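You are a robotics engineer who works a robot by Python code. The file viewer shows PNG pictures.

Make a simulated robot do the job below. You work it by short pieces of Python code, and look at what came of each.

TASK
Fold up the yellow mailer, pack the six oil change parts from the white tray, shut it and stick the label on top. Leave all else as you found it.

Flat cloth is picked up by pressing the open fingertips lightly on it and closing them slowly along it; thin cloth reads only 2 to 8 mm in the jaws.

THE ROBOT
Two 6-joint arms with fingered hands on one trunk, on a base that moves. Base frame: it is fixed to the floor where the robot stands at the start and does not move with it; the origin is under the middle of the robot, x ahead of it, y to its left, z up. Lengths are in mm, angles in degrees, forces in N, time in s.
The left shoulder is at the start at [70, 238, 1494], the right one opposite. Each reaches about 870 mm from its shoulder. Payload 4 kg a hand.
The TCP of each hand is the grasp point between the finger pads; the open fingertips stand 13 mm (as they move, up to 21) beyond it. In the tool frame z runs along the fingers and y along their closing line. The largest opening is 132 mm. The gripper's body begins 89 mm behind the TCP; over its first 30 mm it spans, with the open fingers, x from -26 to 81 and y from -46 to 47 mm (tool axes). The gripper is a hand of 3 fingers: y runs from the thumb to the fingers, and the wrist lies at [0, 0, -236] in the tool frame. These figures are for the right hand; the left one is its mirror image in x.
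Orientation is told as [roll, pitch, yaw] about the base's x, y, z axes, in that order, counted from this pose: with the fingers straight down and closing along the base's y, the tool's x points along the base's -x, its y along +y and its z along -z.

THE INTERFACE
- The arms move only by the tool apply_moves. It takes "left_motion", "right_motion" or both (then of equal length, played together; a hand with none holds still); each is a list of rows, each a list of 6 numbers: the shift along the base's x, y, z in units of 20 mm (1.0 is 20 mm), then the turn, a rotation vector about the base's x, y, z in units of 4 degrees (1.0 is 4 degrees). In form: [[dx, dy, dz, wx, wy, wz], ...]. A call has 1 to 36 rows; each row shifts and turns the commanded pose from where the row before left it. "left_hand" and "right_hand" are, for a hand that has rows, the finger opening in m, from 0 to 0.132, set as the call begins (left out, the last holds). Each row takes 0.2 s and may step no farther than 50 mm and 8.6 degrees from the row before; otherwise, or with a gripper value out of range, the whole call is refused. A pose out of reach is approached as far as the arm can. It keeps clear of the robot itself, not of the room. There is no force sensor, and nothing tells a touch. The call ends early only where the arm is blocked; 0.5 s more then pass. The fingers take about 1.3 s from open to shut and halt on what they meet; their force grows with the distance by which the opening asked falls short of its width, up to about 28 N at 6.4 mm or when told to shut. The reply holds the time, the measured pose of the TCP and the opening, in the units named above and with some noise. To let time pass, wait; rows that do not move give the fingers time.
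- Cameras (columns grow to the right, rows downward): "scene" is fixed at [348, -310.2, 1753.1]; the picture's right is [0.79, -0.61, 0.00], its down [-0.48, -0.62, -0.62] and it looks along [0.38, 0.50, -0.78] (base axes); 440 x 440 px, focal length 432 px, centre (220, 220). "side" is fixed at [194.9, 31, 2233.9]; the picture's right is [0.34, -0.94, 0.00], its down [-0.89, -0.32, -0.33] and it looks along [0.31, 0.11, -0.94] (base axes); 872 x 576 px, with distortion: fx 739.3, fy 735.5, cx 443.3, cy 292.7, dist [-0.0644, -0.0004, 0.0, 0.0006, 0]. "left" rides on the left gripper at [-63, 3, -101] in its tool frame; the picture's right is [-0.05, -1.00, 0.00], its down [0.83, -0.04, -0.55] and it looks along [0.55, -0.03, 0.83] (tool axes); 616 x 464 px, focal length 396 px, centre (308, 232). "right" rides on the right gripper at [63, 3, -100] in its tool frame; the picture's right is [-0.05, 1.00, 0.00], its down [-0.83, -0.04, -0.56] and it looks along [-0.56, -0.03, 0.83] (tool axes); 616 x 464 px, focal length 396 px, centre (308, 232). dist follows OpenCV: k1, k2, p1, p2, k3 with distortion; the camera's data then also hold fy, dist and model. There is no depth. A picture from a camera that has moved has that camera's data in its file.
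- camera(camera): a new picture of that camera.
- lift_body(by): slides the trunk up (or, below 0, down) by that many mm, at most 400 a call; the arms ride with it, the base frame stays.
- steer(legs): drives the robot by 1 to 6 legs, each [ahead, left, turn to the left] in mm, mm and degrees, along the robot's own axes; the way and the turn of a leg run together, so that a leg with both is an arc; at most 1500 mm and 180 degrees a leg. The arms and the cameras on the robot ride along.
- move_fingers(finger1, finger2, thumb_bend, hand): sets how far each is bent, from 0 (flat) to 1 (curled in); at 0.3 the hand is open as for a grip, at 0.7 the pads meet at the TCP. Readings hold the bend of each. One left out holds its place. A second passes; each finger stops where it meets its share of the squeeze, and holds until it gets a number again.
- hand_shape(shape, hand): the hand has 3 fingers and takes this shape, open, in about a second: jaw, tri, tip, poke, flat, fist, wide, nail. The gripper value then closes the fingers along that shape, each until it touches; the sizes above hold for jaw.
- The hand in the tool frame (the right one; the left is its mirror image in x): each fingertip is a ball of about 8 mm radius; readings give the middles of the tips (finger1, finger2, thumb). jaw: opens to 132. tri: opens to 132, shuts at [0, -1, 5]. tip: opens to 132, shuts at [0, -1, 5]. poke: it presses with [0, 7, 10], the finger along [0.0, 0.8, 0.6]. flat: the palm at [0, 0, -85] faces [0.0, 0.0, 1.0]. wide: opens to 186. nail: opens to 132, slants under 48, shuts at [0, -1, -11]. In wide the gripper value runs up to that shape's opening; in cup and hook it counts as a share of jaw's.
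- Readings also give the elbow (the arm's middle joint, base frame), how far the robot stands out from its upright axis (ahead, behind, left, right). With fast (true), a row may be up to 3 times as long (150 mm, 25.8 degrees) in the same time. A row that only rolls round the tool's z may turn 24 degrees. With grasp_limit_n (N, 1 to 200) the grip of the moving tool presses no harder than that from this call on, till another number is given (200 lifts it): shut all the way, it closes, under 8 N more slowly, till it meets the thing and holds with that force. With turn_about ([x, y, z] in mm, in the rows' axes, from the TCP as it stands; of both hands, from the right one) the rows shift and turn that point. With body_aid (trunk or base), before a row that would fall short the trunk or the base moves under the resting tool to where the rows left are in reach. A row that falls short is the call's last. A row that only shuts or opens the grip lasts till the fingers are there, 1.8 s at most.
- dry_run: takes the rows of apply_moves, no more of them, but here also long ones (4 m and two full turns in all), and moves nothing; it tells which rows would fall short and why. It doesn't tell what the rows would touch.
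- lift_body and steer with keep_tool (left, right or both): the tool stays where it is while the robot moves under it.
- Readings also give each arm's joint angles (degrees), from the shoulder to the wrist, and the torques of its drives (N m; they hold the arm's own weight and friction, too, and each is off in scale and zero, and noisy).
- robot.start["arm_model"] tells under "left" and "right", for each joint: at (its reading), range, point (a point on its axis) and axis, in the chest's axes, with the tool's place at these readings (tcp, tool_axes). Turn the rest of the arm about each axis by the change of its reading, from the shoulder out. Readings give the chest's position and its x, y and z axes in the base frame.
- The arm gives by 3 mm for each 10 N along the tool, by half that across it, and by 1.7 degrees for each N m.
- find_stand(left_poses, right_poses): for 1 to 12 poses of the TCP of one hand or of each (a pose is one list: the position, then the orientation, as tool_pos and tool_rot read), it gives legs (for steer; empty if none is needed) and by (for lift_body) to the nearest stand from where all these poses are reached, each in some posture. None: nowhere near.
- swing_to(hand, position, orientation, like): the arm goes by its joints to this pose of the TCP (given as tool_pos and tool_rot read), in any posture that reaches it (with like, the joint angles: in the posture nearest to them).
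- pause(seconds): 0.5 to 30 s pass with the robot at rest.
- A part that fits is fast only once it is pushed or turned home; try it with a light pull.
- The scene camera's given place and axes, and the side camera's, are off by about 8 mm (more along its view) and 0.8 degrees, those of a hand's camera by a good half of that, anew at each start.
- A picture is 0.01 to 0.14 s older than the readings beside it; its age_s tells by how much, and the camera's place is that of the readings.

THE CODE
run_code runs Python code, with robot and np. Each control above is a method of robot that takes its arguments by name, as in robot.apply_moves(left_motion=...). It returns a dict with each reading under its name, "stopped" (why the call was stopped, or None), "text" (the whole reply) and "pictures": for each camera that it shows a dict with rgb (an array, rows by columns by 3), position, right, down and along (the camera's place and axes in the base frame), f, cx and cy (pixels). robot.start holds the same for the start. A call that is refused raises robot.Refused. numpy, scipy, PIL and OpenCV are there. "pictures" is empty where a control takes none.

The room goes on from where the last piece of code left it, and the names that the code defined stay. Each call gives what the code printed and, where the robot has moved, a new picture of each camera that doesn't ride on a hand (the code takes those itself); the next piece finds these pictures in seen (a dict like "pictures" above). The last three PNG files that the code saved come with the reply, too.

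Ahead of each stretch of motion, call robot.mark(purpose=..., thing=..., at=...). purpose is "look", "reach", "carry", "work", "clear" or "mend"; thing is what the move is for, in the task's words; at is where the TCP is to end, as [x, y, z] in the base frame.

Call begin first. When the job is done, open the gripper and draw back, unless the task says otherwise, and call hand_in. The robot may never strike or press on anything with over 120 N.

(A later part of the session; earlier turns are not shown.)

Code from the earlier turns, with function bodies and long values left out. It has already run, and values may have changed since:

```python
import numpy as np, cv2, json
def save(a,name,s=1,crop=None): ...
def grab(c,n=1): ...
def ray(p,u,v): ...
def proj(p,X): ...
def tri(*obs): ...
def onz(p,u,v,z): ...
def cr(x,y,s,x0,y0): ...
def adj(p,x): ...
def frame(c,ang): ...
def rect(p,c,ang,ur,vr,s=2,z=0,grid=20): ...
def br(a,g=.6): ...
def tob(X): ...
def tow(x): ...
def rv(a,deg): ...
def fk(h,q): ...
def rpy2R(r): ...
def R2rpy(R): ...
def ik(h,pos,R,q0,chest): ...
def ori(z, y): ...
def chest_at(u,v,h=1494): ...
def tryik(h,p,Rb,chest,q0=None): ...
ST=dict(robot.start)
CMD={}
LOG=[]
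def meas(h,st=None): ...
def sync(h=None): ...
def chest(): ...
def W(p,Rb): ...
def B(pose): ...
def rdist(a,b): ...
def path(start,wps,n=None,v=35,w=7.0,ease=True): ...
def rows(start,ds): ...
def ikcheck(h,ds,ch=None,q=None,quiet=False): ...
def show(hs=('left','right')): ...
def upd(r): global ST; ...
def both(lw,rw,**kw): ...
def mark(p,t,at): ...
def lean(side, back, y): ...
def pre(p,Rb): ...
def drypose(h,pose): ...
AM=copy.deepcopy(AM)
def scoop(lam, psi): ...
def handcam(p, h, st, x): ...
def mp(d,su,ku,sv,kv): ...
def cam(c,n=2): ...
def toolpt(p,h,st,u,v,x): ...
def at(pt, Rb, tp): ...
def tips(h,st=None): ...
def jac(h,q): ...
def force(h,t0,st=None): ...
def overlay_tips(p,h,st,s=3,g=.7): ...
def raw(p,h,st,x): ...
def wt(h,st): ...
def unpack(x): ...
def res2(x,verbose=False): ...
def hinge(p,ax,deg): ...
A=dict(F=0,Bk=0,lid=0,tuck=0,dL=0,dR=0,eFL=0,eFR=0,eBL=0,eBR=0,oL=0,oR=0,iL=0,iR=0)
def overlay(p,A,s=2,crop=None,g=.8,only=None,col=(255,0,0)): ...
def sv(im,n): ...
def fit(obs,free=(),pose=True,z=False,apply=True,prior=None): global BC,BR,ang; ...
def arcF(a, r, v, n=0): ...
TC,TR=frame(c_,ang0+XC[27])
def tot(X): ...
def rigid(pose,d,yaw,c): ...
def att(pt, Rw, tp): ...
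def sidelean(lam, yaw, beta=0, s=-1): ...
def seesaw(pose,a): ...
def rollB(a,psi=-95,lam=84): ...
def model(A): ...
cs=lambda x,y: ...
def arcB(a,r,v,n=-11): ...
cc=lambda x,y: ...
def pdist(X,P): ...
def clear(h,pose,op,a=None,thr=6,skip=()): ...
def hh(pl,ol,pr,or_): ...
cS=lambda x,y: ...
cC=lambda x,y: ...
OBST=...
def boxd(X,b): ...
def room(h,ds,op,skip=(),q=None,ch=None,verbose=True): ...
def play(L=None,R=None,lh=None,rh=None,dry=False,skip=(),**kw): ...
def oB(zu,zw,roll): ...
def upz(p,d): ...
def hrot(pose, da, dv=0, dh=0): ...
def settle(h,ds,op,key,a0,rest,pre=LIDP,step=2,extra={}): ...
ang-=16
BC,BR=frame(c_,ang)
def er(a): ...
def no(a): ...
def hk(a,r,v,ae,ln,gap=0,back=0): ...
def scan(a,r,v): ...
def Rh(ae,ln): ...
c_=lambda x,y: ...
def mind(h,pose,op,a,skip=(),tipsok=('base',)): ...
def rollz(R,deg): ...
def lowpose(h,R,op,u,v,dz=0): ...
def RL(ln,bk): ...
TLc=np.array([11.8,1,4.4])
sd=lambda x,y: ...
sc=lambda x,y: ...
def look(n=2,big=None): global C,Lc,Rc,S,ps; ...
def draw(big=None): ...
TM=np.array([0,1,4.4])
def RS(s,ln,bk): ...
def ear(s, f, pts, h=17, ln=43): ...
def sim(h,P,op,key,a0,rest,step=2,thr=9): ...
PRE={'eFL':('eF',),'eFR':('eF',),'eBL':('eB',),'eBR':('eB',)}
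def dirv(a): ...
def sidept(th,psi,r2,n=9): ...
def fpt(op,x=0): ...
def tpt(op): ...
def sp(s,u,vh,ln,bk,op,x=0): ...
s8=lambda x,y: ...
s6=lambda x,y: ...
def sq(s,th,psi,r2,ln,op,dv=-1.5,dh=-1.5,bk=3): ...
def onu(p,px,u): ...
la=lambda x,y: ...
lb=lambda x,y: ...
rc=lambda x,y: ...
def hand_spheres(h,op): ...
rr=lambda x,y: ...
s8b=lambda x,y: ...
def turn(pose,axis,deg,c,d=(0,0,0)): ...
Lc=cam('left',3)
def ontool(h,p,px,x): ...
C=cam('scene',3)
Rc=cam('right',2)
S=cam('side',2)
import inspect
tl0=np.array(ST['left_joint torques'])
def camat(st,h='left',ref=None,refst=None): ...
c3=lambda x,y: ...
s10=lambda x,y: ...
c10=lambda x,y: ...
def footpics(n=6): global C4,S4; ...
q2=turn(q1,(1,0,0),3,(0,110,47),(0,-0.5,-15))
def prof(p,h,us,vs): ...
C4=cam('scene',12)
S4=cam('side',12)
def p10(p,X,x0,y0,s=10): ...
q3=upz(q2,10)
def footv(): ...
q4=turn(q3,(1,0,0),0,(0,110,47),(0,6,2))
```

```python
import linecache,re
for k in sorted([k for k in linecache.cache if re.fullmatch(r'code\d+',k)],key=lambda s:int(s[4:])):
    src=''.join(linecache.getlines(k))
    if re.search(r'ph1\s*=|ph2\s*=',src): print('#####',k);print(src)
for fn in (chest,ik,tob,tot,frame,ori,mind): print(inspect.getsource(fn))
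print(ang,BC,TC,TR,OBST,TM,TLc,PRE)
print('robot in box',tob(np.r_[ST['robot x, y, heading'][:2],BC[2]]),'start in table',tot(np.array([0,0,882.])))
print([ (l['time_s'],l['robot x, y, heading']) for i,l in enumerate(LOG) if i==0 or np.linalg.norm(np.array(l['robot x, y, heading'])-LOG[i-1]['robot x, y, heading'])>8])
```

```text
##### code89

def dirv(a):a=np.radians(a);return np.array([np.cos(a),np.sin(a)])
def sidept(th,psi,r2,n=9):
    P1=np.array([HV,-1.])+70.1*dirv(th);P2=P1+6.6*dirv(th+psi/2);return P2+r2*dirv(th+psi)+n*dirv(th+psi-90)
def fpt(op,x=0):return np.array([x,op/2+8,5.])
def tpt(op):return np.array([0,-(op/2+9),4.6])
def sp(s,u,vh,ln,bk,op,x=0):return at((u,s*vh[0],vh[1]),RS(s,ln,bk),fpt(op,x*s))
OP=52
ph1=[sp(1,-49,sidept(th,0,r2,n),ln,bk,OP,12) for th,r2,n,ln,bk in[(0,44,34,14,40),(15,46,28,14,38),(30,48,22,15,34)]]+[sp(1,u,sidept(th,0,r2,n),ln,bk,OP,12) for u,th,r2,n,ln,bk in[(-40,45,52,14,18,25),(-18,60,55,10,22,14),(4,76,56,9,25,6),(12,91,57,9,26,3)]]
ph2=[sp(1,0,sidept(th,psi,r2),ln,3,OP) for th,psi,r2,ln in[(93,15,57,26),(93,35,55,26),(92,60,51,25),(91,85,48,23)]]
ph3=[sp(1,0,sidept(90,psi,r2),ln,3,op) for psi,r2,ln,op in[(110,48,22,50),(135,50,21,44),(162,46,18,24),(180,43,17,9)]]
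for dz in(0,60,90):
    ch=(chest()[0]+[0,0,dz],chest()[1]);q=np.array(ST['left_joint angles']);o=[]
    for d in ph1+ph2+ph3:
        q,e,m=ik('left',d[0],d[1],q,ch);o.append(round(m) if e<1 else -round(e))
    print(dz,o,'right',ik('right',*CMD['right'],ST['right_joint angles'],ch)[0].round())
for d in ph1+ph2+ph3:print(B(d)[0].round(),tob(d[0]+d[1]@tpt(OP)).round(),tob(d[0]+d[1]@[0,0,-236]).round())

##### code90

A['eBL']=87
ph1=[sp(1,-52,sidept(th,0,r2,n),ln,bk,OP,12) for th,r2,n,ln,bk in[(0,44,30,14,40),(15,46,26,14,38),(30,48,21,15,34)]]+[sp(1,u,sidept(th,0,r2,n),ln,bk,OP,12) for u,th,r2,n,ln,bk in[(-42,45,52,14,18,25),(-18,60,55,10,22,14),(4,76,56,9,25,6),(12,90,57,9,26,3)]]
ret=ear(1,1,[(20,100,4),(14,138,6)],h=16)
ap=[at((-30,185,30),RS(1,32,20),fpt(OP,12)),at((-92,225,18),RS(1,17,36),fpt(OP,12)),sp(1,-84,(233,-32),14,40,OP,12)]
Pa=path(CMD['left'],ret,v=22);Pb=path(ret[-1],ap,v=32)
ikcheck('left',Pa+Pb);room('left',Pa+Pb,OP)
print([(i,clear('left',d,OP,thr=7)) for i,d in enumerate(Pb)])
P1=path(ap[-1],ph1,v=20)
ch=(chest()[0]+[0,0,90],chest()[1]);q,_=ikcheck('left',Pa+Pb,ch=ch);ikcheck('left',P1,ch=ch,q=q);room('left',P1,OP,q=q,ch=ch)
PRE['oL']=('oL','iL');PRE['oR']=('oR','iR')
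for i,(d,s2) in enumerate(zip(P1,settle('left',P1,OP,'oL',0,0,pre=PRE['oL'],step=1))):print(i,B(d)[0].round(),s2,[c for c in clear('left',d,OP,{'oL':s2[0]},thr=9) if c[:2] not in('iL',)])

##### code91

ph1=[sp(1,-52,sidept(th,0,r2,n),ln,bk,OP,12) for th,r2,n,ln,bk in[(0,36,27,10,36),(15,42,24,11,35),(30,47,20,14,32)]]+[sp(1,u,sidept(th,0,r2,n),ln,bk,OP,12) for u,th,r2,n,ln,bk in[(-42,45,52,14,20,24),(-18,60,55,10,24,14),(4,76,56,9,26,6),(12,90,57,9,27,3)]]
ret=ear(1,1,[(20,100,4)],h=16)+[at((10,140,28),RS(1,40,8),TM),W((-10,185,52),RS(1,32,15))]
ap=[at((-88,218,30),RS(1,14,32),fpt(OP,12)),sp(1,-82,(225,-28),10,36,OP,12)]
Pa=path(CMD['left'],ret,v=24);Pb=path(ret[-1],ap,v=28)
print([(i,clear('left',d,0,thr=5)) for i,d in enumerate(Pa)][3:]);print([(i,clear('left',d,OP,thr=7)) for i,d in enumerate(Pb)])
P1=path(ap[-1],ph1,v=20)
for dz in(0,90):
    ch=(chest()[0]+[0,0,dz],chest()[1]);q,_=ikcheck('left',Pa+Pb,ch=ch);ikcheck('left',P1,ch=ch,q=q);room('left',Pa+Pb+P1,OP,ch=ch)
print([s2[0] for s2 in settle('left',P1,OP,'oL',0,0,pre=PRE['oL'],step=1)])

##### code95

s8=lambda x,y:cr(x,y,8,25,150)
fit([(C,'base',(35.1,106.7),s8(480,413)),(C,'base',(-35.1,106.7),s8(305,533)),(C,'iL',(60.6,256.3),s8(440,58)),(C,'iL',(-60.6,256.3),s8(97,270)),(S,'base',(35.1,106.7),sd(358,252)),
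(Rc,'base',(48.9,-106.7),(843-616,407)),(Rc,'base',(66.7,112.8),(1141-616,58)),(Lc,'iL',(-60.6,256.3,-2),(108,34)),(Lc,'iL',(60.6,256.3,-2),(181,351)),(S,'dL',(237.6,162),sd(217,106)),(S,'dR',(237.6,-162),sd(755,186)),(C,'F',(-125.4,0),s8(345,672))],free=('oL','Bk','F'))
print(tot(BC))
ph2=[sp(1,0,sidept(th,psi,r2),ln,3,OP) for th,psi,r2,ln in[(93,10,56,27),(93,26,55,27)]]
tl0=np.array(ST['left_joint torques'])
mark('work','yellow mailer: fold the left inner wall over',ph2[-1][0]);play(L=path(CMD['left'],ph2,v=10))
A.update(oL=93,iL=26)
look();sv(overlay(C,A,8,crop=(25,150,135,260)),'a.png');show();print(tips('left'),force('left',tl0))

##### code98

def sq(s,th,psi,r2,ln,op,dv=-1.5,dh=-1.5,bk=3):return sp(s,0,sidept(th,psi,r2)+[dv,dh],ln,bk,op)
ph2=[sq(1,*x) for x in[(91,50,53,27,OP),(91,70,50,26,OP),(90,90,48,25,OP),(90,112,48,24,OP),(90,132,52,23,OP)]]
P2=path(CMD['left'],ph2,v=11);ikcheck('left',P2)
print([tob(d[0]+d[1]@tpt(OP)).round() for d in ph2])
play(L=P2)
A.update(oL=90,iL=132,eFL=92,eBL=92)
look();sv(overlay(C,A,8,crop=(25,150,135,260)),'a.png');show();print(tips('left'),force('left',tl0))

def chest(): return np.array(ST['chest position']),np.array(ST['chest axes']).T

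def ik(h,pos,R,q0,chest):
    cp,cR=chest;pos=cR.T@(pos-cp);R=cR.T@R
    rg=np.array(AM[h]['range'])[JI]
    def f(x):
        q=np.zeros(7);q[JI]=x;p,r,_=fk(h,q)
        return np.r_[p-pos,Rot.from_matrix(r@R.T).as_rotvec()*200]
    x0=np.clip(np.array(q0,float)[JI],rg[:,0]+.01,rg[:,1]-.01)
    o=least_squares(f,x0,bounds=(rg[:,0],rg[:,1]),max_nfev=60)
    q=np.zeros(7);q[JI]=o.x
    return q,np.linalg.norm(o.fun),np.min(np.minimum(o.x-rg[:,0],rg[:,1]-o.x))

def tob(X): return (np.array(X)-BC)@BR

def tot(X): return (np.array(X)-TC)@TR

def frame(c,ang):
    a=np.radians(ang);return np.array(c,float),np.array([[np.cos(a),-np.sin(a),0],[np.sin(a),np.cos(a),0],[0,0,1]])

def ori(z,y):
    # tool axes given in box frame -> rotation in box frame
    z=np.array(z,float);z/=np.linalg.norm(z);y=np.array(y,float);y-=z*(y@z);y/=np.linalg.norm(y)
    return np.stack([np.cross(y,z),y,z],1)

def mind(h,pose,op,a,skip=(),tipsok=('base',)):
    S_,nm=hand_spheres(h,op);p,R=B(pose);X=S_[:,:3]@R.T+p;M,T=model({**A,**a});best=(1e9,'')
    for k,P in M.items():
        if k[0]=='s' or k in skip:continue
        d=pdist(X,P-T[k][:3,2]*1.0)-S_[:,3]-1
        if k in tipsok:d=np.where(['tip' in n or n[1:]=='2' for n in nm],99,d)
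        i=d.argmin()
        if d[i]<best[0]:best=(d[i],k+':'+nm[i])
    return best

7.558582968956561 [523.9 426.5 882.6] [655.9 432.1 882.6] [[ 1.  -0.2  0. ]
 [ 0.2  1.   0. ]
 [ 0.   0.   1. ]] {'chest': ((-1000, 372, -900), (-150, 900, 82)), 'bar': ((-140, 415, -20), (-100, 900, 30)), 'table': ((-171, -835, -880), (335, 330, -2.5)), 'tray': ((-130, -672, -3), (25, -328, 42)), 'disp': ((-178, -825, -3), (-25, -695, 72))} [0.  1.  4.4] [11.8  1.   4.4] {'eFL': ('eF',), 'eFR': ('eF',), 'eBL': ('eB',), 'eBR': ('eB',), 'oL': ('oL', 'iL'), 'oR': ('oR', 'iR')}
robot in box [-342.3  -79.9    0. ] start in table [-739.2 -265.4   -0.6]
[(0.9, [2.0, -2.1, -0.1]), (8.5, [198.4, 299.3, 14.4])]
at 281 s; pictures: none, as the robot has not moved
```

```python
A.update(oL=90,iL=180,lid=12,F=91,eFL=90,eBL=90)
for ln in(32,35,38,41):
  for v0 in(0,10,22):
    RHL=lean(ln,12,(1,0,0));hp,nm=lowpose('left',RHL,0,15,v0)
    print(ln,v0,nm,B(hp)[0].round(),'wrist',tob(hp[0]+hp[1]@[0,0,-236]).round(),mind('left',hp,0,{},skip=('base',)))
OP=52
ph1R=[sp(-1,-50,sidept(th,0,r2,n),ln,bk,OP,12) for th,r2,n,ln,bk in[(0,36,27,10,36),(15,42,24,11,35),(30,47,20,14,32)]]+[sp(-1,u,sidept(th,0,r2,n),ln,bk,OP,12) for u,th,r2,n,ln,bk in[(-42,45,52,14,20,24),(-18,60,55,10,24,14),(4,76,56,9,26,6),(12,90,57,9,27,3)]]
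ph2R=[sp(-1,0,sidept(th,psi,r2),ln,3,OP) for th,psi,r2,ln in[(93,10,56,27),(93,26,55,27)]]+[sq(-1,*x) for x in[(91,50,53,27,OP),(91,70,50,26,OP)]]
DIP2R=(-12,-2.4,-30.5);kn=[at((8,-108,h),RS(-1,14,14),DIP2R) for h in(110,80,65)]
ears=[W((-5,v,34),lean(-63,0,(1,0,0))) for v in(-140,-70)]
RHL=lean(38,12,(1,0,0));hp,nm=lowpose('left',RHL,0,15,10)
def shifted(a,l,t=0):
    cp,cR=chest();x,y,hd=ST['robot x, y, heading'];Rz=rv((0,0,1),hd);b=np.array([x,y,0]);D=rv((0,0,1),t)
    return b+Rz@[a,l,0]+D@(cp-b),D@cR
for a,l in((0,0),(-100,60),(-140,70),(-170,80),(-140,90)):
    ch=shifted(a,l);o=[]
    q=np.array(ST['right_joint angles'])
    for d in [CMD['right']]+ears+ph1R+ph2R+kn:
        q,e,m=ik('right',d[0],d[1],q,ch);o.append((round(q[1]),round(m)) if e<1 else -round(e))
    ql,e,m=ik('left',*hp,ST['left_joint angles'],ch)
    print(a,l,o,'L',ql.round(),round(e),round(m),'endR',q.round())
print(AM['left']['range'],AM['right']['range'])
```

```text
32 0 Btip [13. -8. 18.] wrist [-29. 115. 215.] (np.float64(13.720210372130822), 'tuck:wrist')
32 10 Btip [13.  2. 18.] wrist [-29. 125. 215.] (np.float64(13.986249967415183), 'lid:A0')
32 22 Btip [13. 14. 18.] wrist [-29. 137. 215.] (np.float64(13.986249967415105), 'lid:A0')
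35 0 Btip [13. -7. 19.] wrist [-27. 126. 209.] (np.float64(13.802482062297024), 'lid:A0')
35 10 Btip [13.  3. 19.] wrist [-27. 136. 209.] (np.float64(13.802482062296995), 'lid:A0')
35 22 Btip [13. 15. 19.] wrist [-27. 148. 209.] (np.float64(13.802482062297038), 'lid:A0')
38 0 Btip [13. -7. 19.] wrist [-26. 137. 202.] (np.float64(13.627675776314785), 'lid:A0')
38 10 Btip [13.  3. 19.] wrist [-26. 147. 202.] (np.float64(13.627675776314764), 'lid:A0')
38 22 Btip [13. 15. 19.] wrist [-26. 159. 202.] (np.float64(11.968049385772986), 'iL:palm')
41 0 Btip [13. -6. 19.] wrist [-24. 147. 195.] (np.float64(13.462002497734066), 'lid:A0')
41 10 Btip [13.  4. 19.] wrist [-24. 157. 195.] (np.float64(13.462002497734037), 'lid:A0')
41 22 Btip [13. 16. 19.] wrist [-24. 169. 195.] (np.float64(6.617721502350221), 'iL:palm')
0 0 [(5, 15), (9, 19), (-1, 9), (-3, 7), (0, 9), (2, 12), (7, 17), (7, 17), (1, 10), (-7, 2), -7, -17, -26, -33, -67, -63, -61] L [-12.  -7.   0.  91.  33. -76. -12.] 0 2 endR [-22.  -9.   0. 104.  19. -71. -96.]
-100 60 [(11, 20), (14, 23), (6, 16), (8, 17), (12, 21), (16, 25), (22, 30), (20, 30), (14, 23), (8, 17), (4, 13), (1, 10), (-3, 7), (-5, 4), -20, -17, -15] L [  9.  -9.   0.  64.  35. -71. -14.] 20 0 endR [ -6.  -9.   0.  94.   7. -74. -89.]
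-140 70 [(11, 20), (14, 23), (7, 16), (9, 18), (13, 22), (17, 26), (21, 31), (20, 29), (14, 23), (8, 18), (5, 15), (2, 12), (-1, 9), (-3, 7), -9, -6, -4] L [ 19.  -9.   0.  51.  37. -68. -15.] 21 0 endR [  1.  -9.   0.  88.   4. -73. -87.]
-170 80 [-2, (14, 23), (7, 17), (10, 19), (14, 23), (18, 27), (21, 31), (19, 29), (14, 23), (9, 18), (6, 16), (4, 13), (1, 10), (-1, 8), (-9, 0), (-8, 1), (-8, 1)] L [ 29.  -9.   0.  35.  40. -63. -18.] 22 0 endR [  6.  -8.   0.  82.   4. -73. -86.]
-140 90 [(12, 22), (16, 25), (9, 18), (12, 22), (16, 26), (21, 30), (26, 35), (24, 33), (17, 26), (12, 21), (9, 18), (6, 15), (3, 12), (1, 10), (-8, 1), (-8, 2), (-7, 2)] L [ 22.  -9.   0.  45.  40. -66. -18.] 34 0 endR [  1.  -7.   0.  88.   5. -74. -87.]
[[-66.0, 170.0], [-9.3, 147.0], [0.0, 0.0], [2.0, 144.0], [-164.0, 164.0], [-115.0, 115.0], [-172.0, 172.0]] [[-66.0, 170.0], [-9.3, 147.0], [0.0, 0.0], [2.0, 144.0], [-164.0, 164.0], [-115.0, 115.0], [-172.0, 172.0]]
at 281 s; pictures: none, as the robot has not moved
```

```python
def inv_shift(pose,a,l,t=0):
    x,y,hd=ST['robot x, y, heading'];Rz=rv((0,0,1),hd);b=np.array([x,y,0]);D=rv((0,0,1),-t)
    return b+D@(pose[0]-b-Rz@[a,l,0]),D@pose[1]
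def dr(L=None,R=None):
    a={}
    if L:a['left_motion']=rows(CMD['left'],L)
    if R:a['right_motion']=rows(CMD['right'],R)
    return robot.dry_run(**a)['text'].split('left fingertips')[0].split('right fingertips')[0].strip()
away=W((0,-330,100),RS(-1,25,10))
for a,l in((-100,60),(-140,70),(-140,100),(-140,130)):
    print(a,l,dr(L=[CMD['left'],inv_shift(hp,a,l)],R=[away,away])[:330])
awayL=W((0,230,100),RS(1,20,10))
for a,l in((-100,60),(-140,70),(-140,40),(-140,10)):
    print(a,l,dr(R=[inv_shift(ph2R[-1],a,l),inv_shift(kn[-1],a,l)],L=[awayL,awayL])[:330])
```

```text
-100 60 left hand would fall short: row 2 (row 2: the arm would meet the robot's body; short by 142.0 mm and 76.0 degrees; no clear posture reaches the last pose from here; it does with the base 0.0 mm ahead and -100.0 to the left; it does with the tool turned by [-9.0, -11.0, 5.0] degrees about the base axes; with body_aid the robot lo
-140 70 left hand would fall short: row 2 (row 2: the arm would meet the robot's body; short by 169.0 mm and 78.0 degrees; no clear posture reaches the last pose from here; it does with the base 0.0 mm ahead and -100.0 to the left; it does with the tool turned by [-9.0, -11.0, 5.0] degrees about the base axes; with body_aid the robot lo
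-140 100 left hand would fall short: row 2 (row 2: the arm would meet the robot's body; short by 208.0 mm and 86.0 degrees; no clear posture reaches the last pose from here; it does with the base 0.0 mm ahead and -100.0 to the left; with body_aid the robot looks for a place from which the rows are in reach)
-140 130 left hand would fall short: row 2 (row 2: the arm would meet the robot's body; short by 240.0 mm and 90.0 degrees; no clear posture reaches the last pose from here; it does with the base 0.0 mm ahead and -100.0 to the left; with body_aid the robot looks for a place from which the rows are in reach)
-100 60 right hand would fall short: row 2 (row 2: the arm would meet the robot's body; short by 22.0 mm and 7.0 degrees; no clear posture reaches the last pose from here; it does with the base 71.0 mm ahead and 71.0 to the left; it does with the tool turned by [8.0, 11.0, 5.0] degrees about the base axes; with body_aid the robot looks 
-140 70 right hand would fall short: row 2 (row 2: the arm would meet the robot's body; short by 3.0 mm and 1.0 degrees; no clear posture reaches the last pose from here; it does with the base 71.0 mm ahead and 71.0 to the left; it does with the tool turned by [-3.0, 14.0, 4.0] degrees about the base axes; with body_aid the robot looks 
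-140 40 right hand would fall short: row 2 (row 2: the arm would meet the robot's body; short by 37.0 mm and 11.0 degrees; no clear posture reaches the last pose from here; it does with the base 71.0 mm ahead and 71.0 to the left; it does with the tool turned by [8.0, 11.0, 5.0] degrees about the base axes; with body_aid the robot looks
-140 10 right hand would fall short: row 1, 2 (row 1: the arm would meet the robot's body; short by 19.0 mm and 12.0 degrees; no clear posture reaches the last pose from here; it does with the base 0.0 mm ahead and 100.0 to the left; it does with the tool turned by [14.0, 2.0, 4.0] degrees about the base axes; with body_aid the robot lo
at 281 s; pictures: scene, side
```

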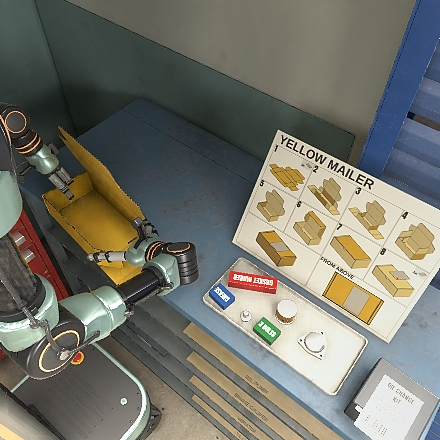

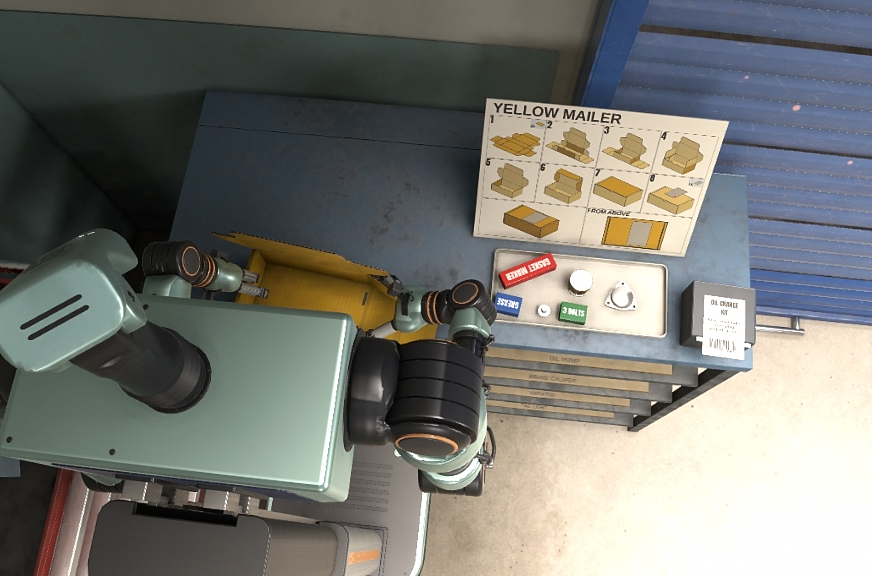

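```python
RVb=B(CMD['right'])[1];print(B(CMD['right'])[0],RVb)
for roll,u0 in((0,0),(7,0),(-7,0)):
  Re=rollz(lean(-60,0,(1,0,0)),roll)
  print('roll',roll,'tips',(np.array([[12,33,5],[-12,33,5],[0,-34,4.6]])@Re.T).round())
  for op in(50,):
    P=[W((u0,v,32),Re) for v in(-135,-120,-105,-90,-80,-75,-70,-65)]
    f=settle('right',P,op,'eFR',30,25,pre=('eF',),step=1,extra={'eBR':170});b=settle('right',P,op,'eBR',30,25,pre=('eB',),step=1,extra={'eFR':170})
    for d,x,y in zip(P,f,b):print(B(d)[0].round(),x,y,[c for c in clear('right',d,op,{'eFR':x[0],'eBR':y[0]},thr=8) if c[0]!='e'])
```

```text
[  -6.5 -111.8   36.8] [[ 0.1  1.  -0.1]
 [ 0.5  0.   0.9]
 [ 0.9 -0.1 -0.4]]
roll 0 tips [[ 33.  10.   8.]
 [ 33.  -2. -13.]
 [-34.   4.  -2.]]
[   0. -135.   32.] (70, ['eFR:Ttip -3']) (70, ['eBR:Atip -8']) []
[   0. -120.   32.] (100, ['eFR:Ttip -0']) (108, ['eBR:Atip -0']) []
[   0. -105.   32.] (126, ['eFR:Ttip -0']) (131, ['eBR:Atip -0']) []
[ -0. -90.  32.] (143, ['eFR:Ttip -1']) (145, ['eBR:Atip -1']) []
[  0. -80.  32.] (151, ['eFR:Ttip -0']) (152, ['eBR:Atip -0']) ['Bk:A1 8']
[ -0. -75.  32.] (154, ['eFR:Ttip -0']) (154, ['eBR:Atip -1']) ['F:T1 7', 'Bk:A1 7']
[  0. -70.  32.] (156, ['eFR:Ttip -1']) (156, ['eBR:Atip -1']) ['F:T1 6', 'Bk:A1 7', 'lid:A1 8', 'dR:A1 8']
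[  0. -65.  32.] (158, ['eFR:Ttip -1']) (160, ['eBR:A1 -0']) ['F:T1 6', 'Bk:B1 7', 'lid:A1 8']
roll 7 tips [[ 34.   8.   4.]
 [ 31.  -4. -16.]
 [-34.   6.   1.]]
[   0. -135.   32.] (70, ['eFR:Ttip -5']) (70, ['eBR:Atip -6']) ['oR:Btip 8']
[   0. -120.   32.] (104, ['eFR:Ttip -0']) (105, ['eBR:Atip -0']) ['oR:Btip 8']
[   0. -105.   32.] (129, ['eFR:Ttip -0']) (129, ['eBR:Atip -0']) ['base:Btip 8']
[ -0. -90.  32.] (145, ['eFR:Ttip -0']) (145, ['eBR:Atip -0']) ['base:Btip 8']
[  0. -80.  32.] (152, ['eFR:Ttip -0']) (152, ['eBR:Atip -0']) ['base:Btip 8', 'F:T1 8', 'Bk:A1 7']
[ -0. -75.  32.] (155, ['eFR:Ttip -0']) (154, ['eBR:Atip -1']) ['base:Btip 8', 'F:T1 7', 'Bk:A1 6']
[  0. -70.  32.] (157, ['eFR:Ttip -0']) (156, ['eBR:Atip -1']) ['base:Btip 8', 'F:T1 7', 'Bk:A1 6']
[  0. -65.  32.] (159, ['eFR:Ttip -0']) (160, ['eBR:A1 -0']) ['base:Btip 8', 'F:T1 7', 'Bk:A1 6']
roll -7 tips [[ 31.  12.  11.]
 [ 34.   0.  -9.]
 [-34.   2.  -6.]]
[   0. -135.   32.] (70, ['eFR:Ttip -1']) (70, ['eBR:Atip -7']) []
[   0. -120.   32.] (96, ['eFR:Ttip -0']) (110, ['eBR:Atip -1']) []
[   0. -105.   32.] (122, ['eFR:Ttip -1']) (131, ['eBR:Atip -0']) []
[ -0. -90.  32.] (141, ['eFR:Ttip -0']) (145, ['eBR:Atip -0']) []
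[  0. -80.  32.] (149, ['eFR:Ttip -1']) (151, ['eBR:Atip -0']) []
[ -0. -75.  32.] (152, ['eFR:Ttip -1']) (153, ['eBR:Atip -1']) ['Bk:B1 8']
[  0. -70.  32.] (155, ['eFR:Ttip -0']) (155, ['eBR:Atip -1']) ['F:T1 7', 'Bk:B1 6']
[  0. -65.  32.] (157, ['eFR:Ttip -1']) (157, ['eBR:A2 -1']) ['F:T1 7', 'Bk:B1 6']
at 281 s; pictures: none, as the robot has not moved
```

```python
lh=turn(q4,(1,0,0),0,(0,110,47),(0,-3,-6))
e0=W((-1,-143,35),RVb)
mark('work','yellow mailer: fold the right ears in',e0[0])
Lp,Rp=path(CMD['left'],[lh],n=2,ease=False),[CMD['right']]+path(CMD['right'],[e0],v=11,ease=False)
play(L=Lp,R=Rp,rh=148,grasp_limit_n=200)
print(ST['right_shape'],ST['right_width'],force('left',tl0))
e1=W((-1,-134,33),RVb)
play(R=path(CMD['right'],[e1],n=4,ease=False),rh=50)
show();print(tips('right'),ST['right_fingertips'])
A.update(eFR=75,eBR=75);look(2)
```

```text
wide 147.8 [-1.2 -0.2  3.5]
left box pos [  0.4 100.3  39.9] meas-cmd [-2.9  0.8  0.2] rot dev [-0.1  0.1  0.1] w 38.8 fingers q [-19.1, -7.5, 0.0, 108.2, 9.0, -78.0, -103.1] tq [1.66, -1.79, -0.15, 4.99, 0.05, -0.28, -0.01]
right box pos [   0.4 -133.    33.3] meas-cmd [1.4 1.  0.3] rot dev [-0.4 -0.2 -0.4] w 46.5 wide q [-9.6, 8.3, 0.0, 76.4, 73.3, -80.5, -13.4] tq [4.27, 2.24, -0.08, 4.76, 0.66, -0.23, -0.02]
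[[  32.8 -121.7   38.1]
 [  28.1 -132.4   16.6]
 [ -31.9 -130.    35. ]] [[12.4, 32.0, 5.1], [-12.0, 29.5, 5.8], [-0.1, -32.1, 4.6]]
at 285 s; pictures: scene, side, a.png, b.png, c.png
```

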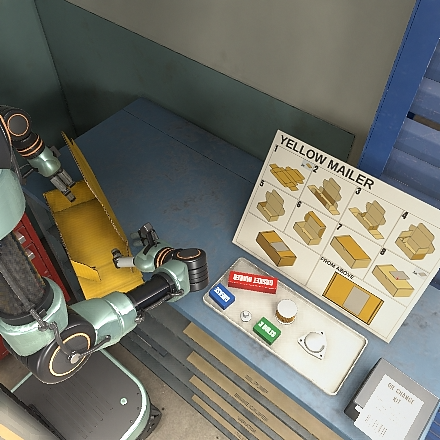

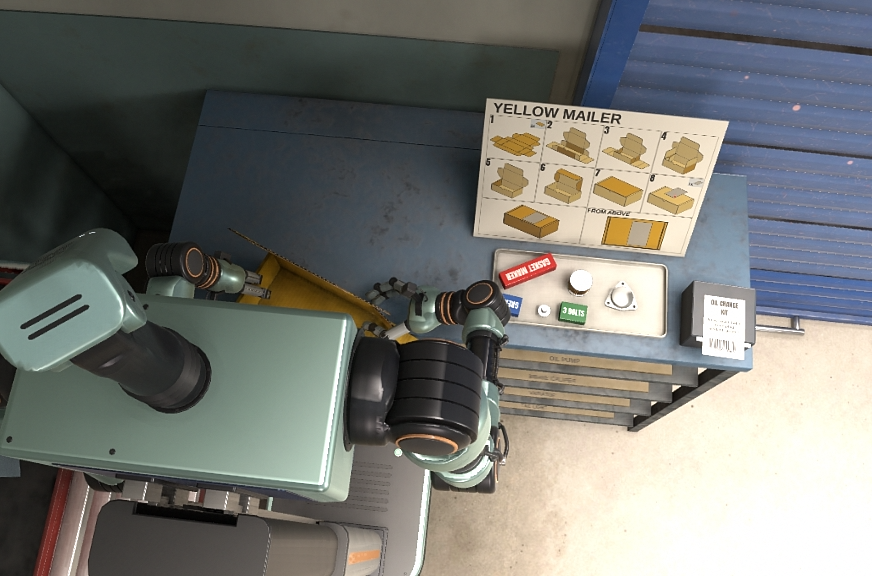

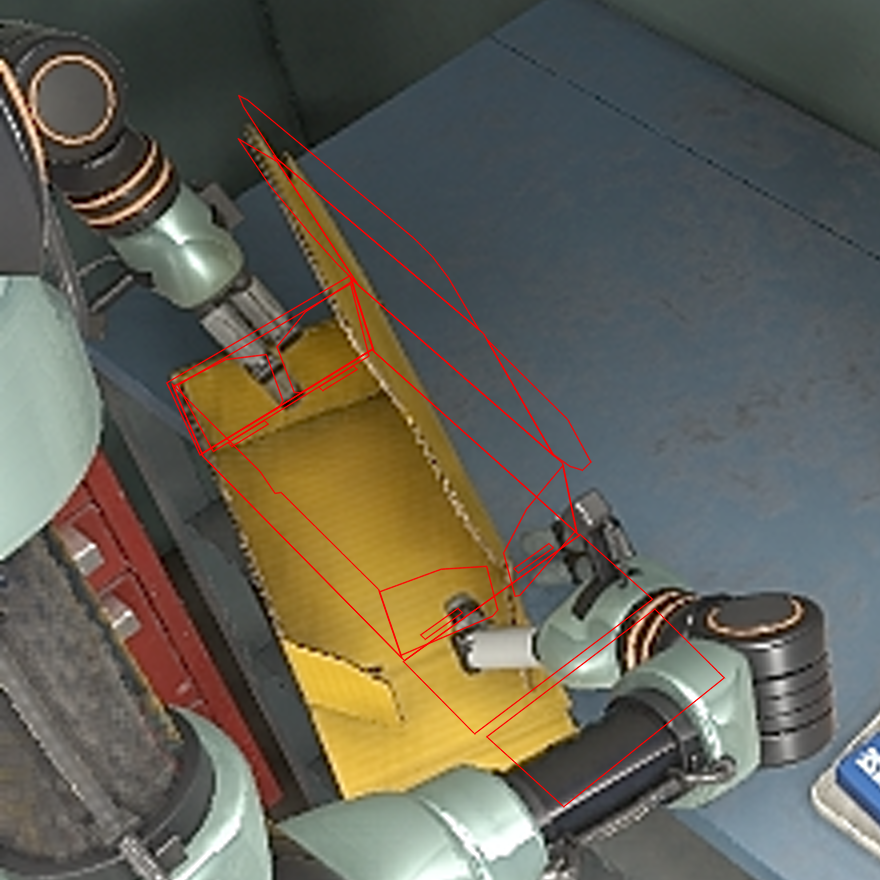

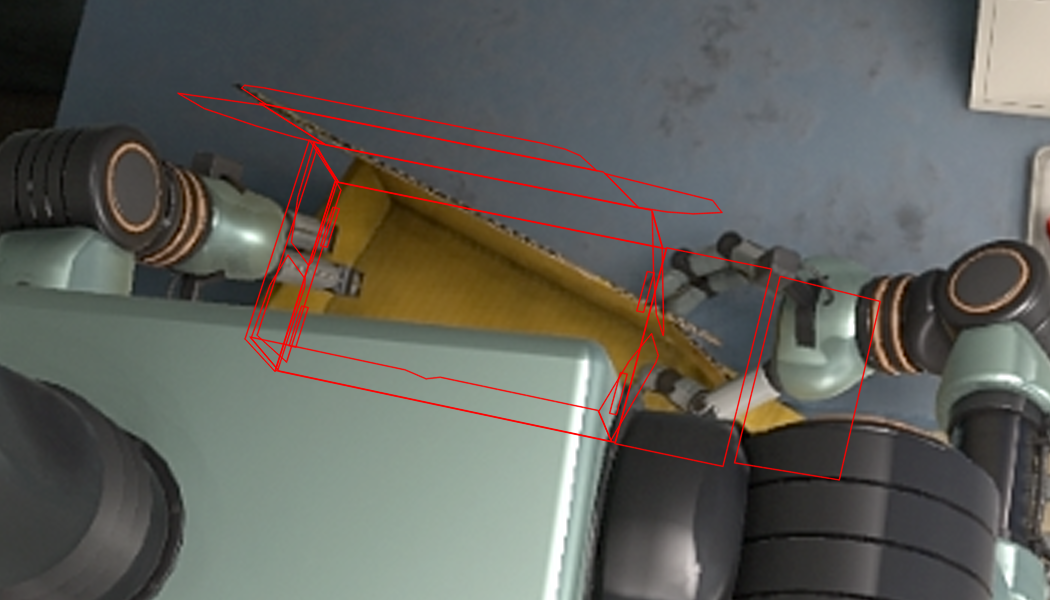

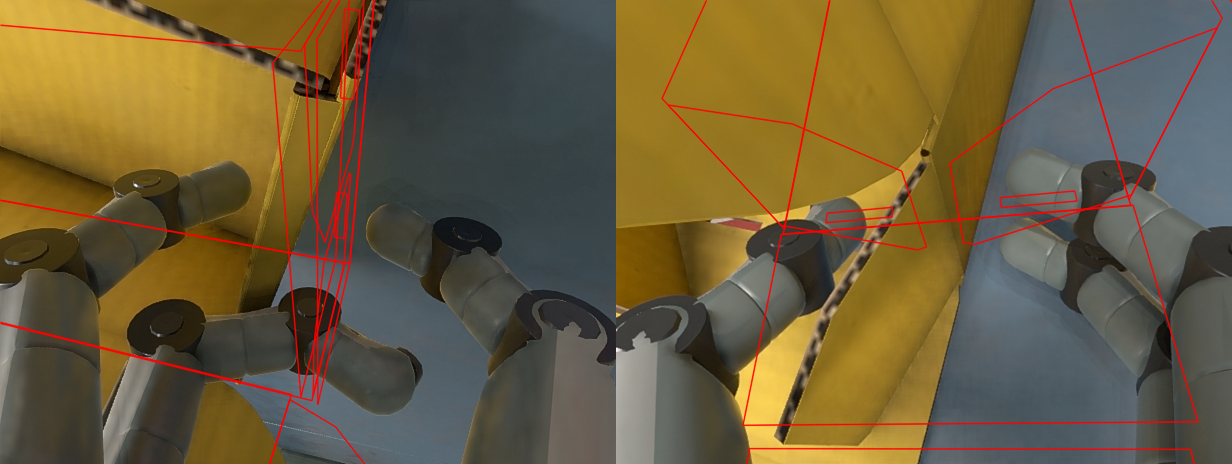

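```python
look(4)
save(br(C['rgb'],.7),'a.png',6,(25,120,185,320))
save(br(Lc['rgb'],.7),'b.png',2)
save(br(Rc['rgb'],.7),'c.png',2)
print(tips('left'))
```

```text
[[-12.6  77.9  39.9]
 [  3.  130.7  80.8]
 [  2.8 129.2  33.2]]
at 285 s; pictures: a.png, b.png, c.png
```

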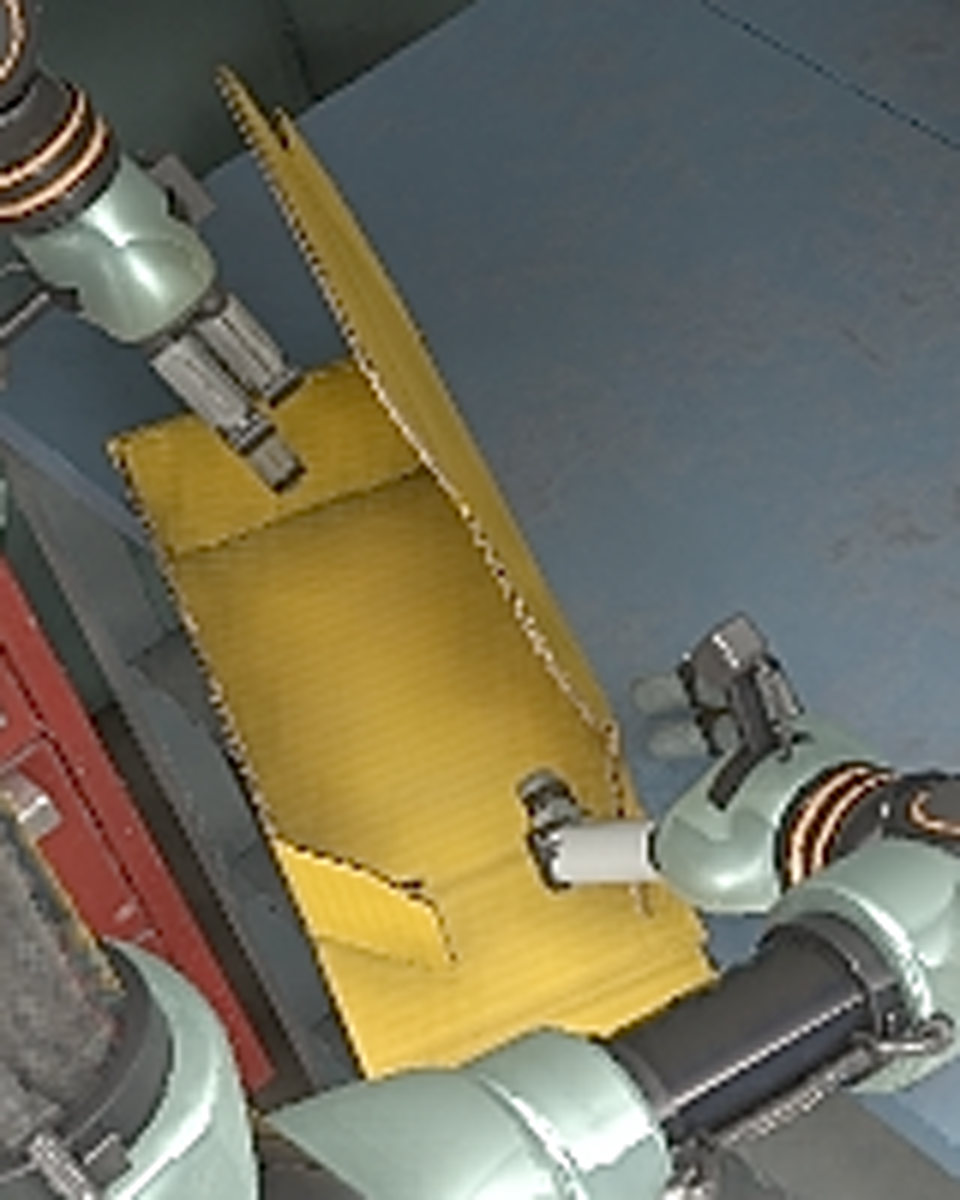

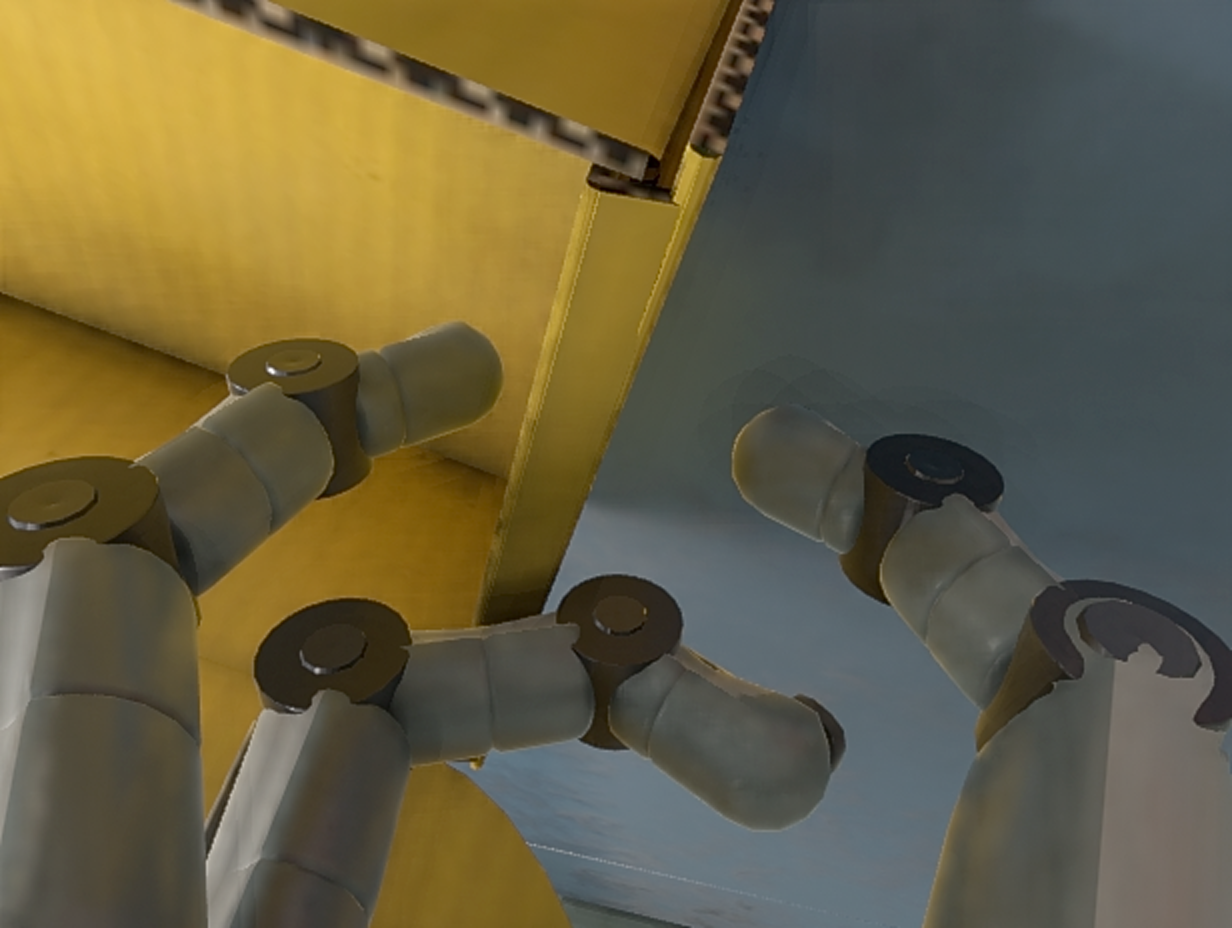

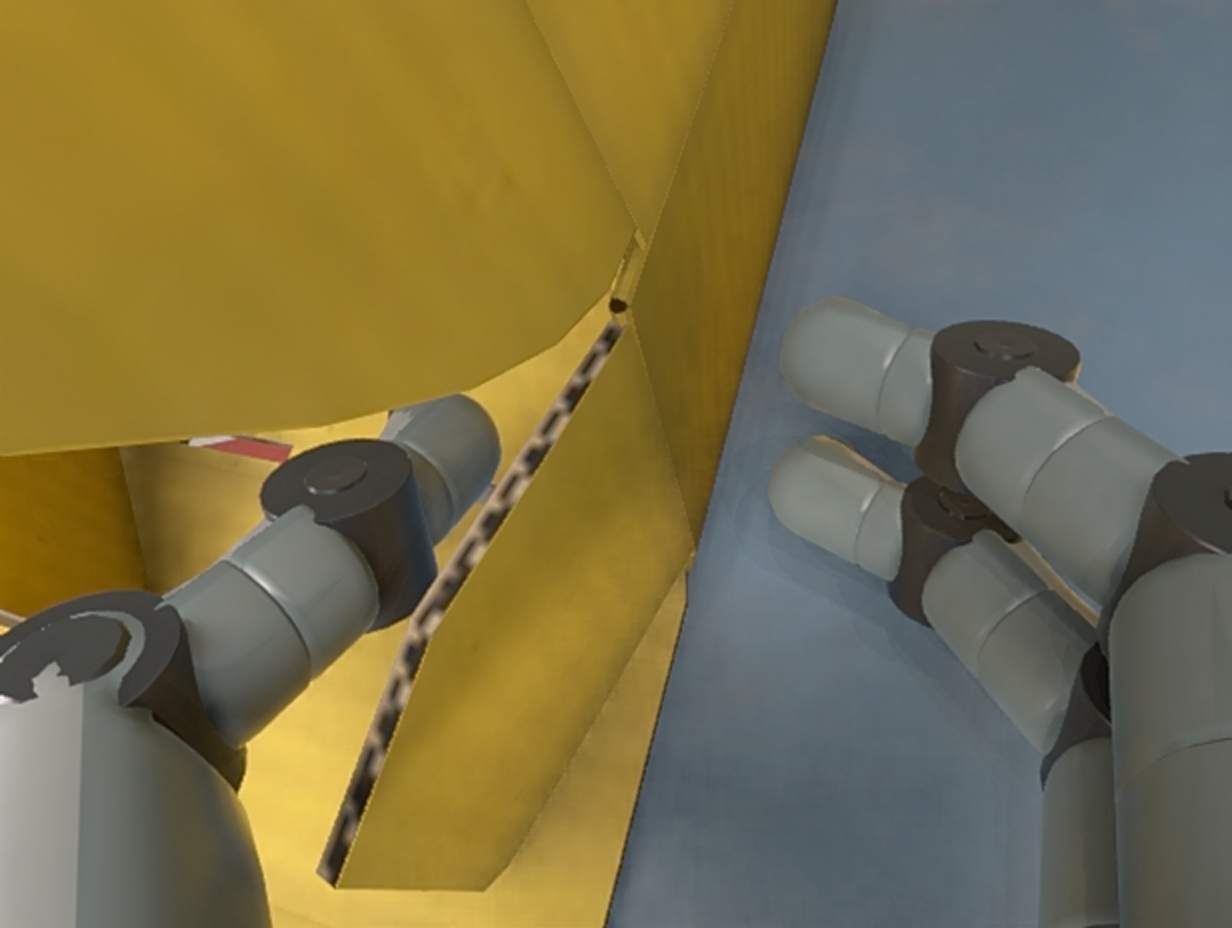

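```python
BC0,BR0,ang0=BC.copy(),BR.copy(),ang
c6=lambda x,y:cr(x,y,6,25,120);h2=lambda x,y:cr(x,y,2,0,0)
BC,BR=frame(tow((-38,-5,0)),ang-18);ang=ang-18
A.update(eFR=45,eBR=25,lid=15,F=88,Bk=90)
fit([(C,'oL',(-67.5,182.9),c6(112,440)),(C,'iL',(60.6,256.3),c6(425,465)),(C,'F',(-136.2,-110.3),c6(277,838)),(C,'base',(-66.7,-112.8),c6(315,938)),(C,'eFR',(-71,-171),c6(452,962)),(C,'eFR',(-117.7,-172.4),c6(437,905)),(C,'oR',(67.5,-182.9),c6(703,935)),(C,'dL',(237.6,162),c6(222,68)),
(Lc,'F',(-136.2,110.3),h2(645,165)),(Lc,'oL',(-67.5,182.9),h2(705,152)),(Lc,'oL',(67.5,182.9),h2(478,765)),
(Rc,'Bk',(136.2,-110.3),h2(618,305)),(Rc,'base',(66.7,-112.8,-1),h2(695,555)),(Rc,'eBR',(117.7,-172.4),h2(328,878)),(Rc,'eBR',(73.5,-172.4),h2(487,888)),(S,'dL',(237.6,162),sd(238,86))],free=('F','Bk','lid','eFR','eBR','pitch','roll','dz'))
def cog():
    M,T=model(A);m=0;c=0
    for k,P in M.items():
        if k[0]=='s':continue
        for i in range(1,len(P)-1):
            a=np.linalg.norm(np.cross(P[i]-P[0],P[i+1]-P[0]))/2;m+=a;c=c+a*(P[0]+P[i]+P[i+1])/3
    return c/m
print('table',tot(BC),'yaw vs table',ang-np.degrees(np.arctan2(TR[1,0],TR[0,0])),'cog',cog(),tot(tow(cog())))
print(tips('left'),tips('right'))
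print('L',clear('left',meas('left'),40,thr=12),'R',clear('right',meas('right'),47,thr=15))
draw()
```

```text
oL (-67.5, 182.9) [-0.3  1.1]; iL (60.6, 256.3) [ 3.4 -2.2]; F (-136.2, -110.3) [-0.3  0.3]; base (-66.7, -112.8) [1.  0.8]; eFR (-71, -171) [1.4 1. ]; eFR (-117.7, -172.4) [ 0.5 -0.1]; oR (67.5, -182.9) [0.9 0.1]; dL (237.6, 162) [8.4 7.1]; F (-136.2, 110.3) [1.6 0.3]; oL (-67.5, 182.9) [-8.9 -0.2]; oL (67.5, 182.9) [-4.6 -0.4]; Bk (136.2, -110.3) [-0.4 -1.8]; base (66.7, -112.8, -1) [-0.8  6.8]; eBR (117.7, -172.4) [ 2.1 -0.2]; eBR (73.5, -172.4) [-0.6 -0.8]; dL (237.6, 162) [-1.9 -0.1]; 
shift [12.1 -2.1  1.7 -0. ] {'F': 91.4, 'Bk': 91.3, 'lid': 10.9, 'eFR': 46.4, 'eBR': 15.4, 'pitch': 0.9, 'roll': 0.5, 'dz': -2.7}
table [-157.7   17.8    0. ] yaw vs table -22.405424308120743 cog [13.4 -9.8 58.8] [-149.     3.6   58.8]
[[-10.9  89.2  39.9]
 [-10.9 144.2  80.8]
 [-10.6 142.7  33.2]] [[  88.8  -89.6   38.1]
 [  87.2 -101.2   16.6]
 [  29.  -115.7   35. ]]
L ['eBL:B2 12', 'iL:B2 5'] R ['Bk:Atip 13', 'eBR:T0 6', 'table:Btip 11']
at 285 s; pictures: a.png, b.png, c.png
```

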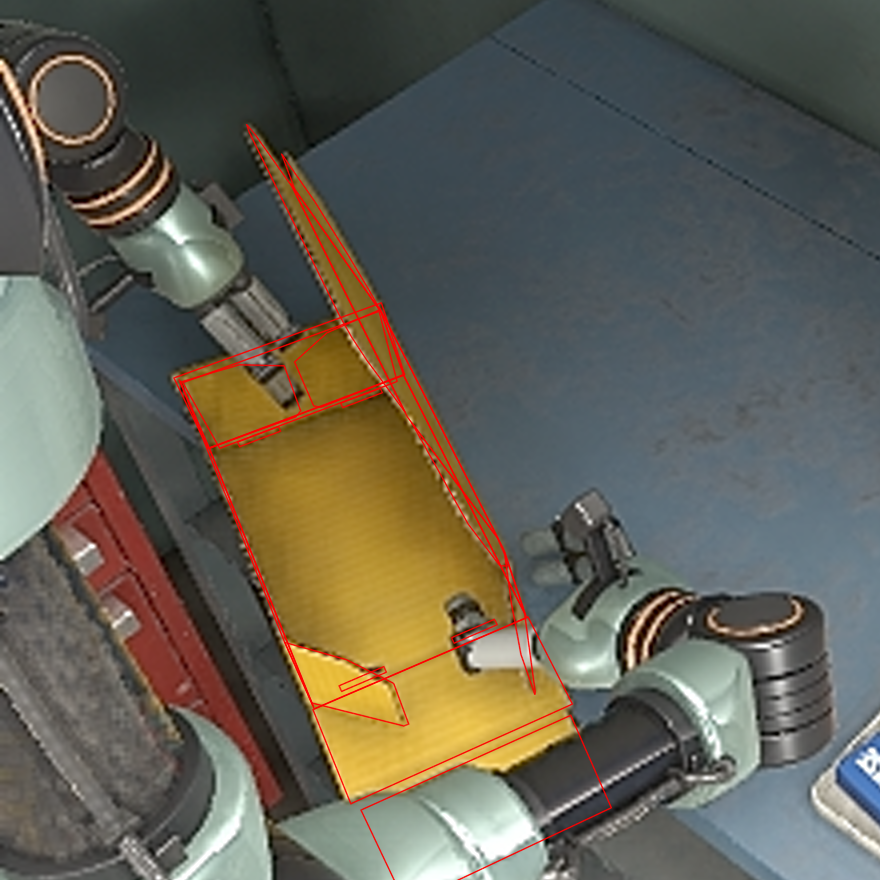

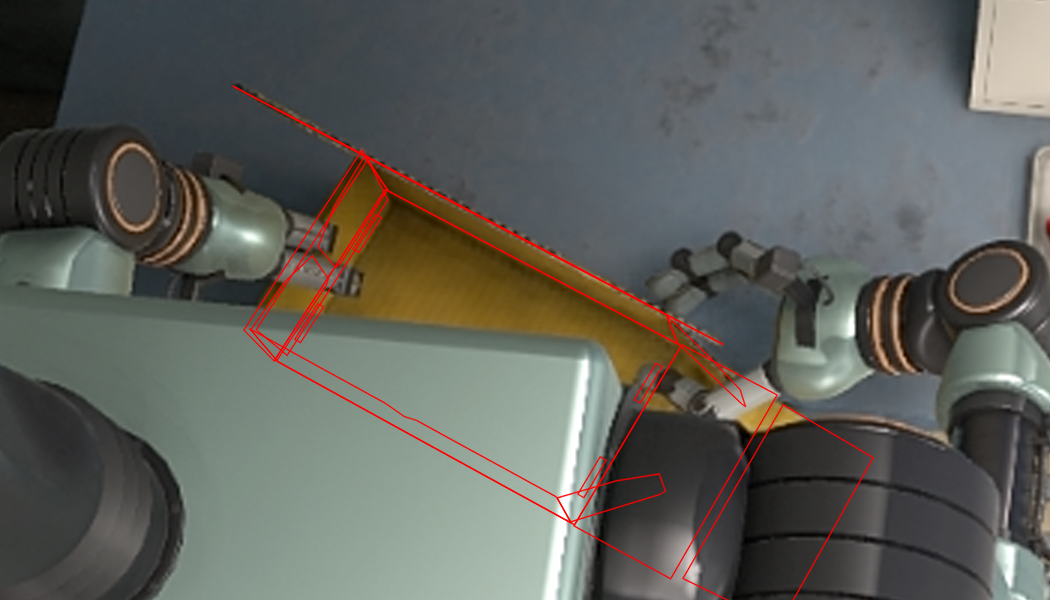

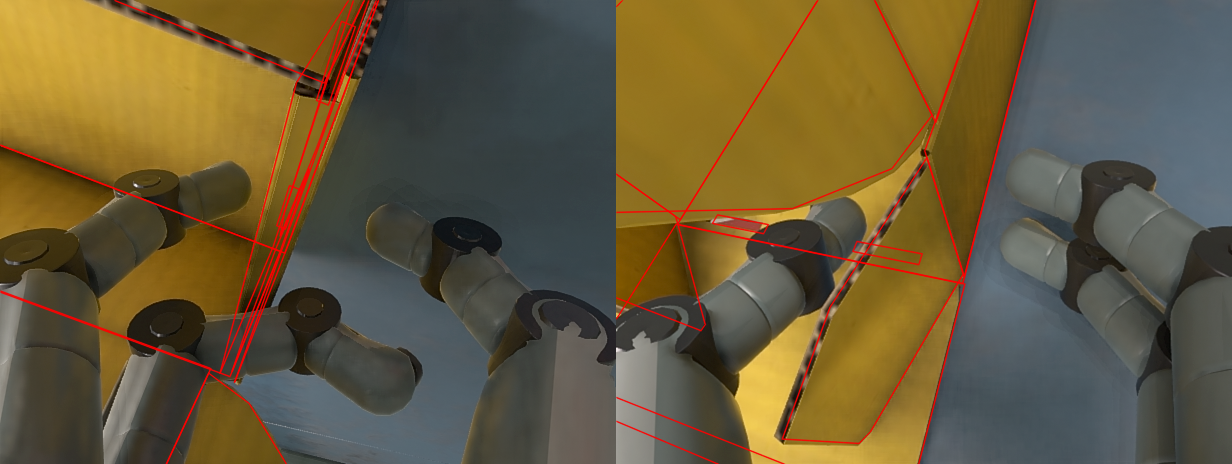

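```python
A.update(pitch=0,roll=0,dz=0)
BC1,BR1,ang1=BC.copy(),BR.copy(),ang
def withbox(piv,deg,f):
    global BC,BR,ang
    s=(BC,BR,ang);c=tow(piv);Rz=rv((0,0,1),deg);BC,BR=frame(Rz@(BC-c)+c,ang+deg);ang=ang+deg
    try:return f()
    finally:BC,BR,ang=s
for piv in((10,45,0),(10,75,0)):
  print(piv,withbox(piv,18,lambda:(tot(BC).round(),clear('left',meas('left'),40,thr=8))))
  for du,dv in((50,20),(60,25),(70,30),(80,35)):
    d=turn(CMD['right'],(0,0,1),0,(0,0,0),(du,dv,0))
    print(du,dv,withbox(piv,18,lambda:((B(d)[0]).round(),(B(d)[1]@tpt(47)+B(d)[0]).round(),clear('right',d,47,thr=14))))
```

```text
(10, 45, 0) (array([-145.,   11.,    0.]), ['iL:A2 6'])
50 20 (array([  63., -115.,   33.]), array([  30., -111.,   35.]), ['dR:cam 13', 'table:Btip 11'])
60 25 (array([  74., -113.,   33.]), array([  41., -110.,   35.]), ['eBR:T0 7', 'table:Btip 11'])
70 30 (array([  85., -112.,   33.]), array([  52., -108.,   35.]), ['Bk:Ttip 4', 'eBR:T0 -2', 'table:Btip 11'])
80 35 (array([  96., -110.,   33.]), array([  63., -106.,   35.]), ['Bk:Ttip -7', 'eBR:T2 -11', 'table:Btip 11'])
(10, 75, 0) (array([-136.,    9.,    0.]), ['iL:A2 4'])
50 20 (array([  54., -114.,   33.]), array([  21., -110.,   35.]), ['Bk:Btip 8', 'dR:cam 5', 'eBR:Btip 8', 'table:Btip 11'])
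60 25 (array([  65., -112.,   33.]), array([  32., -108.,   35.]), ['dR:cam 14', 'table:Btip 11'])
70 30 (array([  76., -110.,   33.]), array([  43., -107.,   35.]), ['Bk:Ttip 14', 'eBR:T0 5', 'table:Btip 11'])
80 35 (array([  87., -109.,   33.]), array([  54., -105.,   35.]), ['Bk:Ttip 3', 'eBR:T0 -4', 'table:Btip 11'])
at 285 s; pictures: none, as the robot has not moved
```

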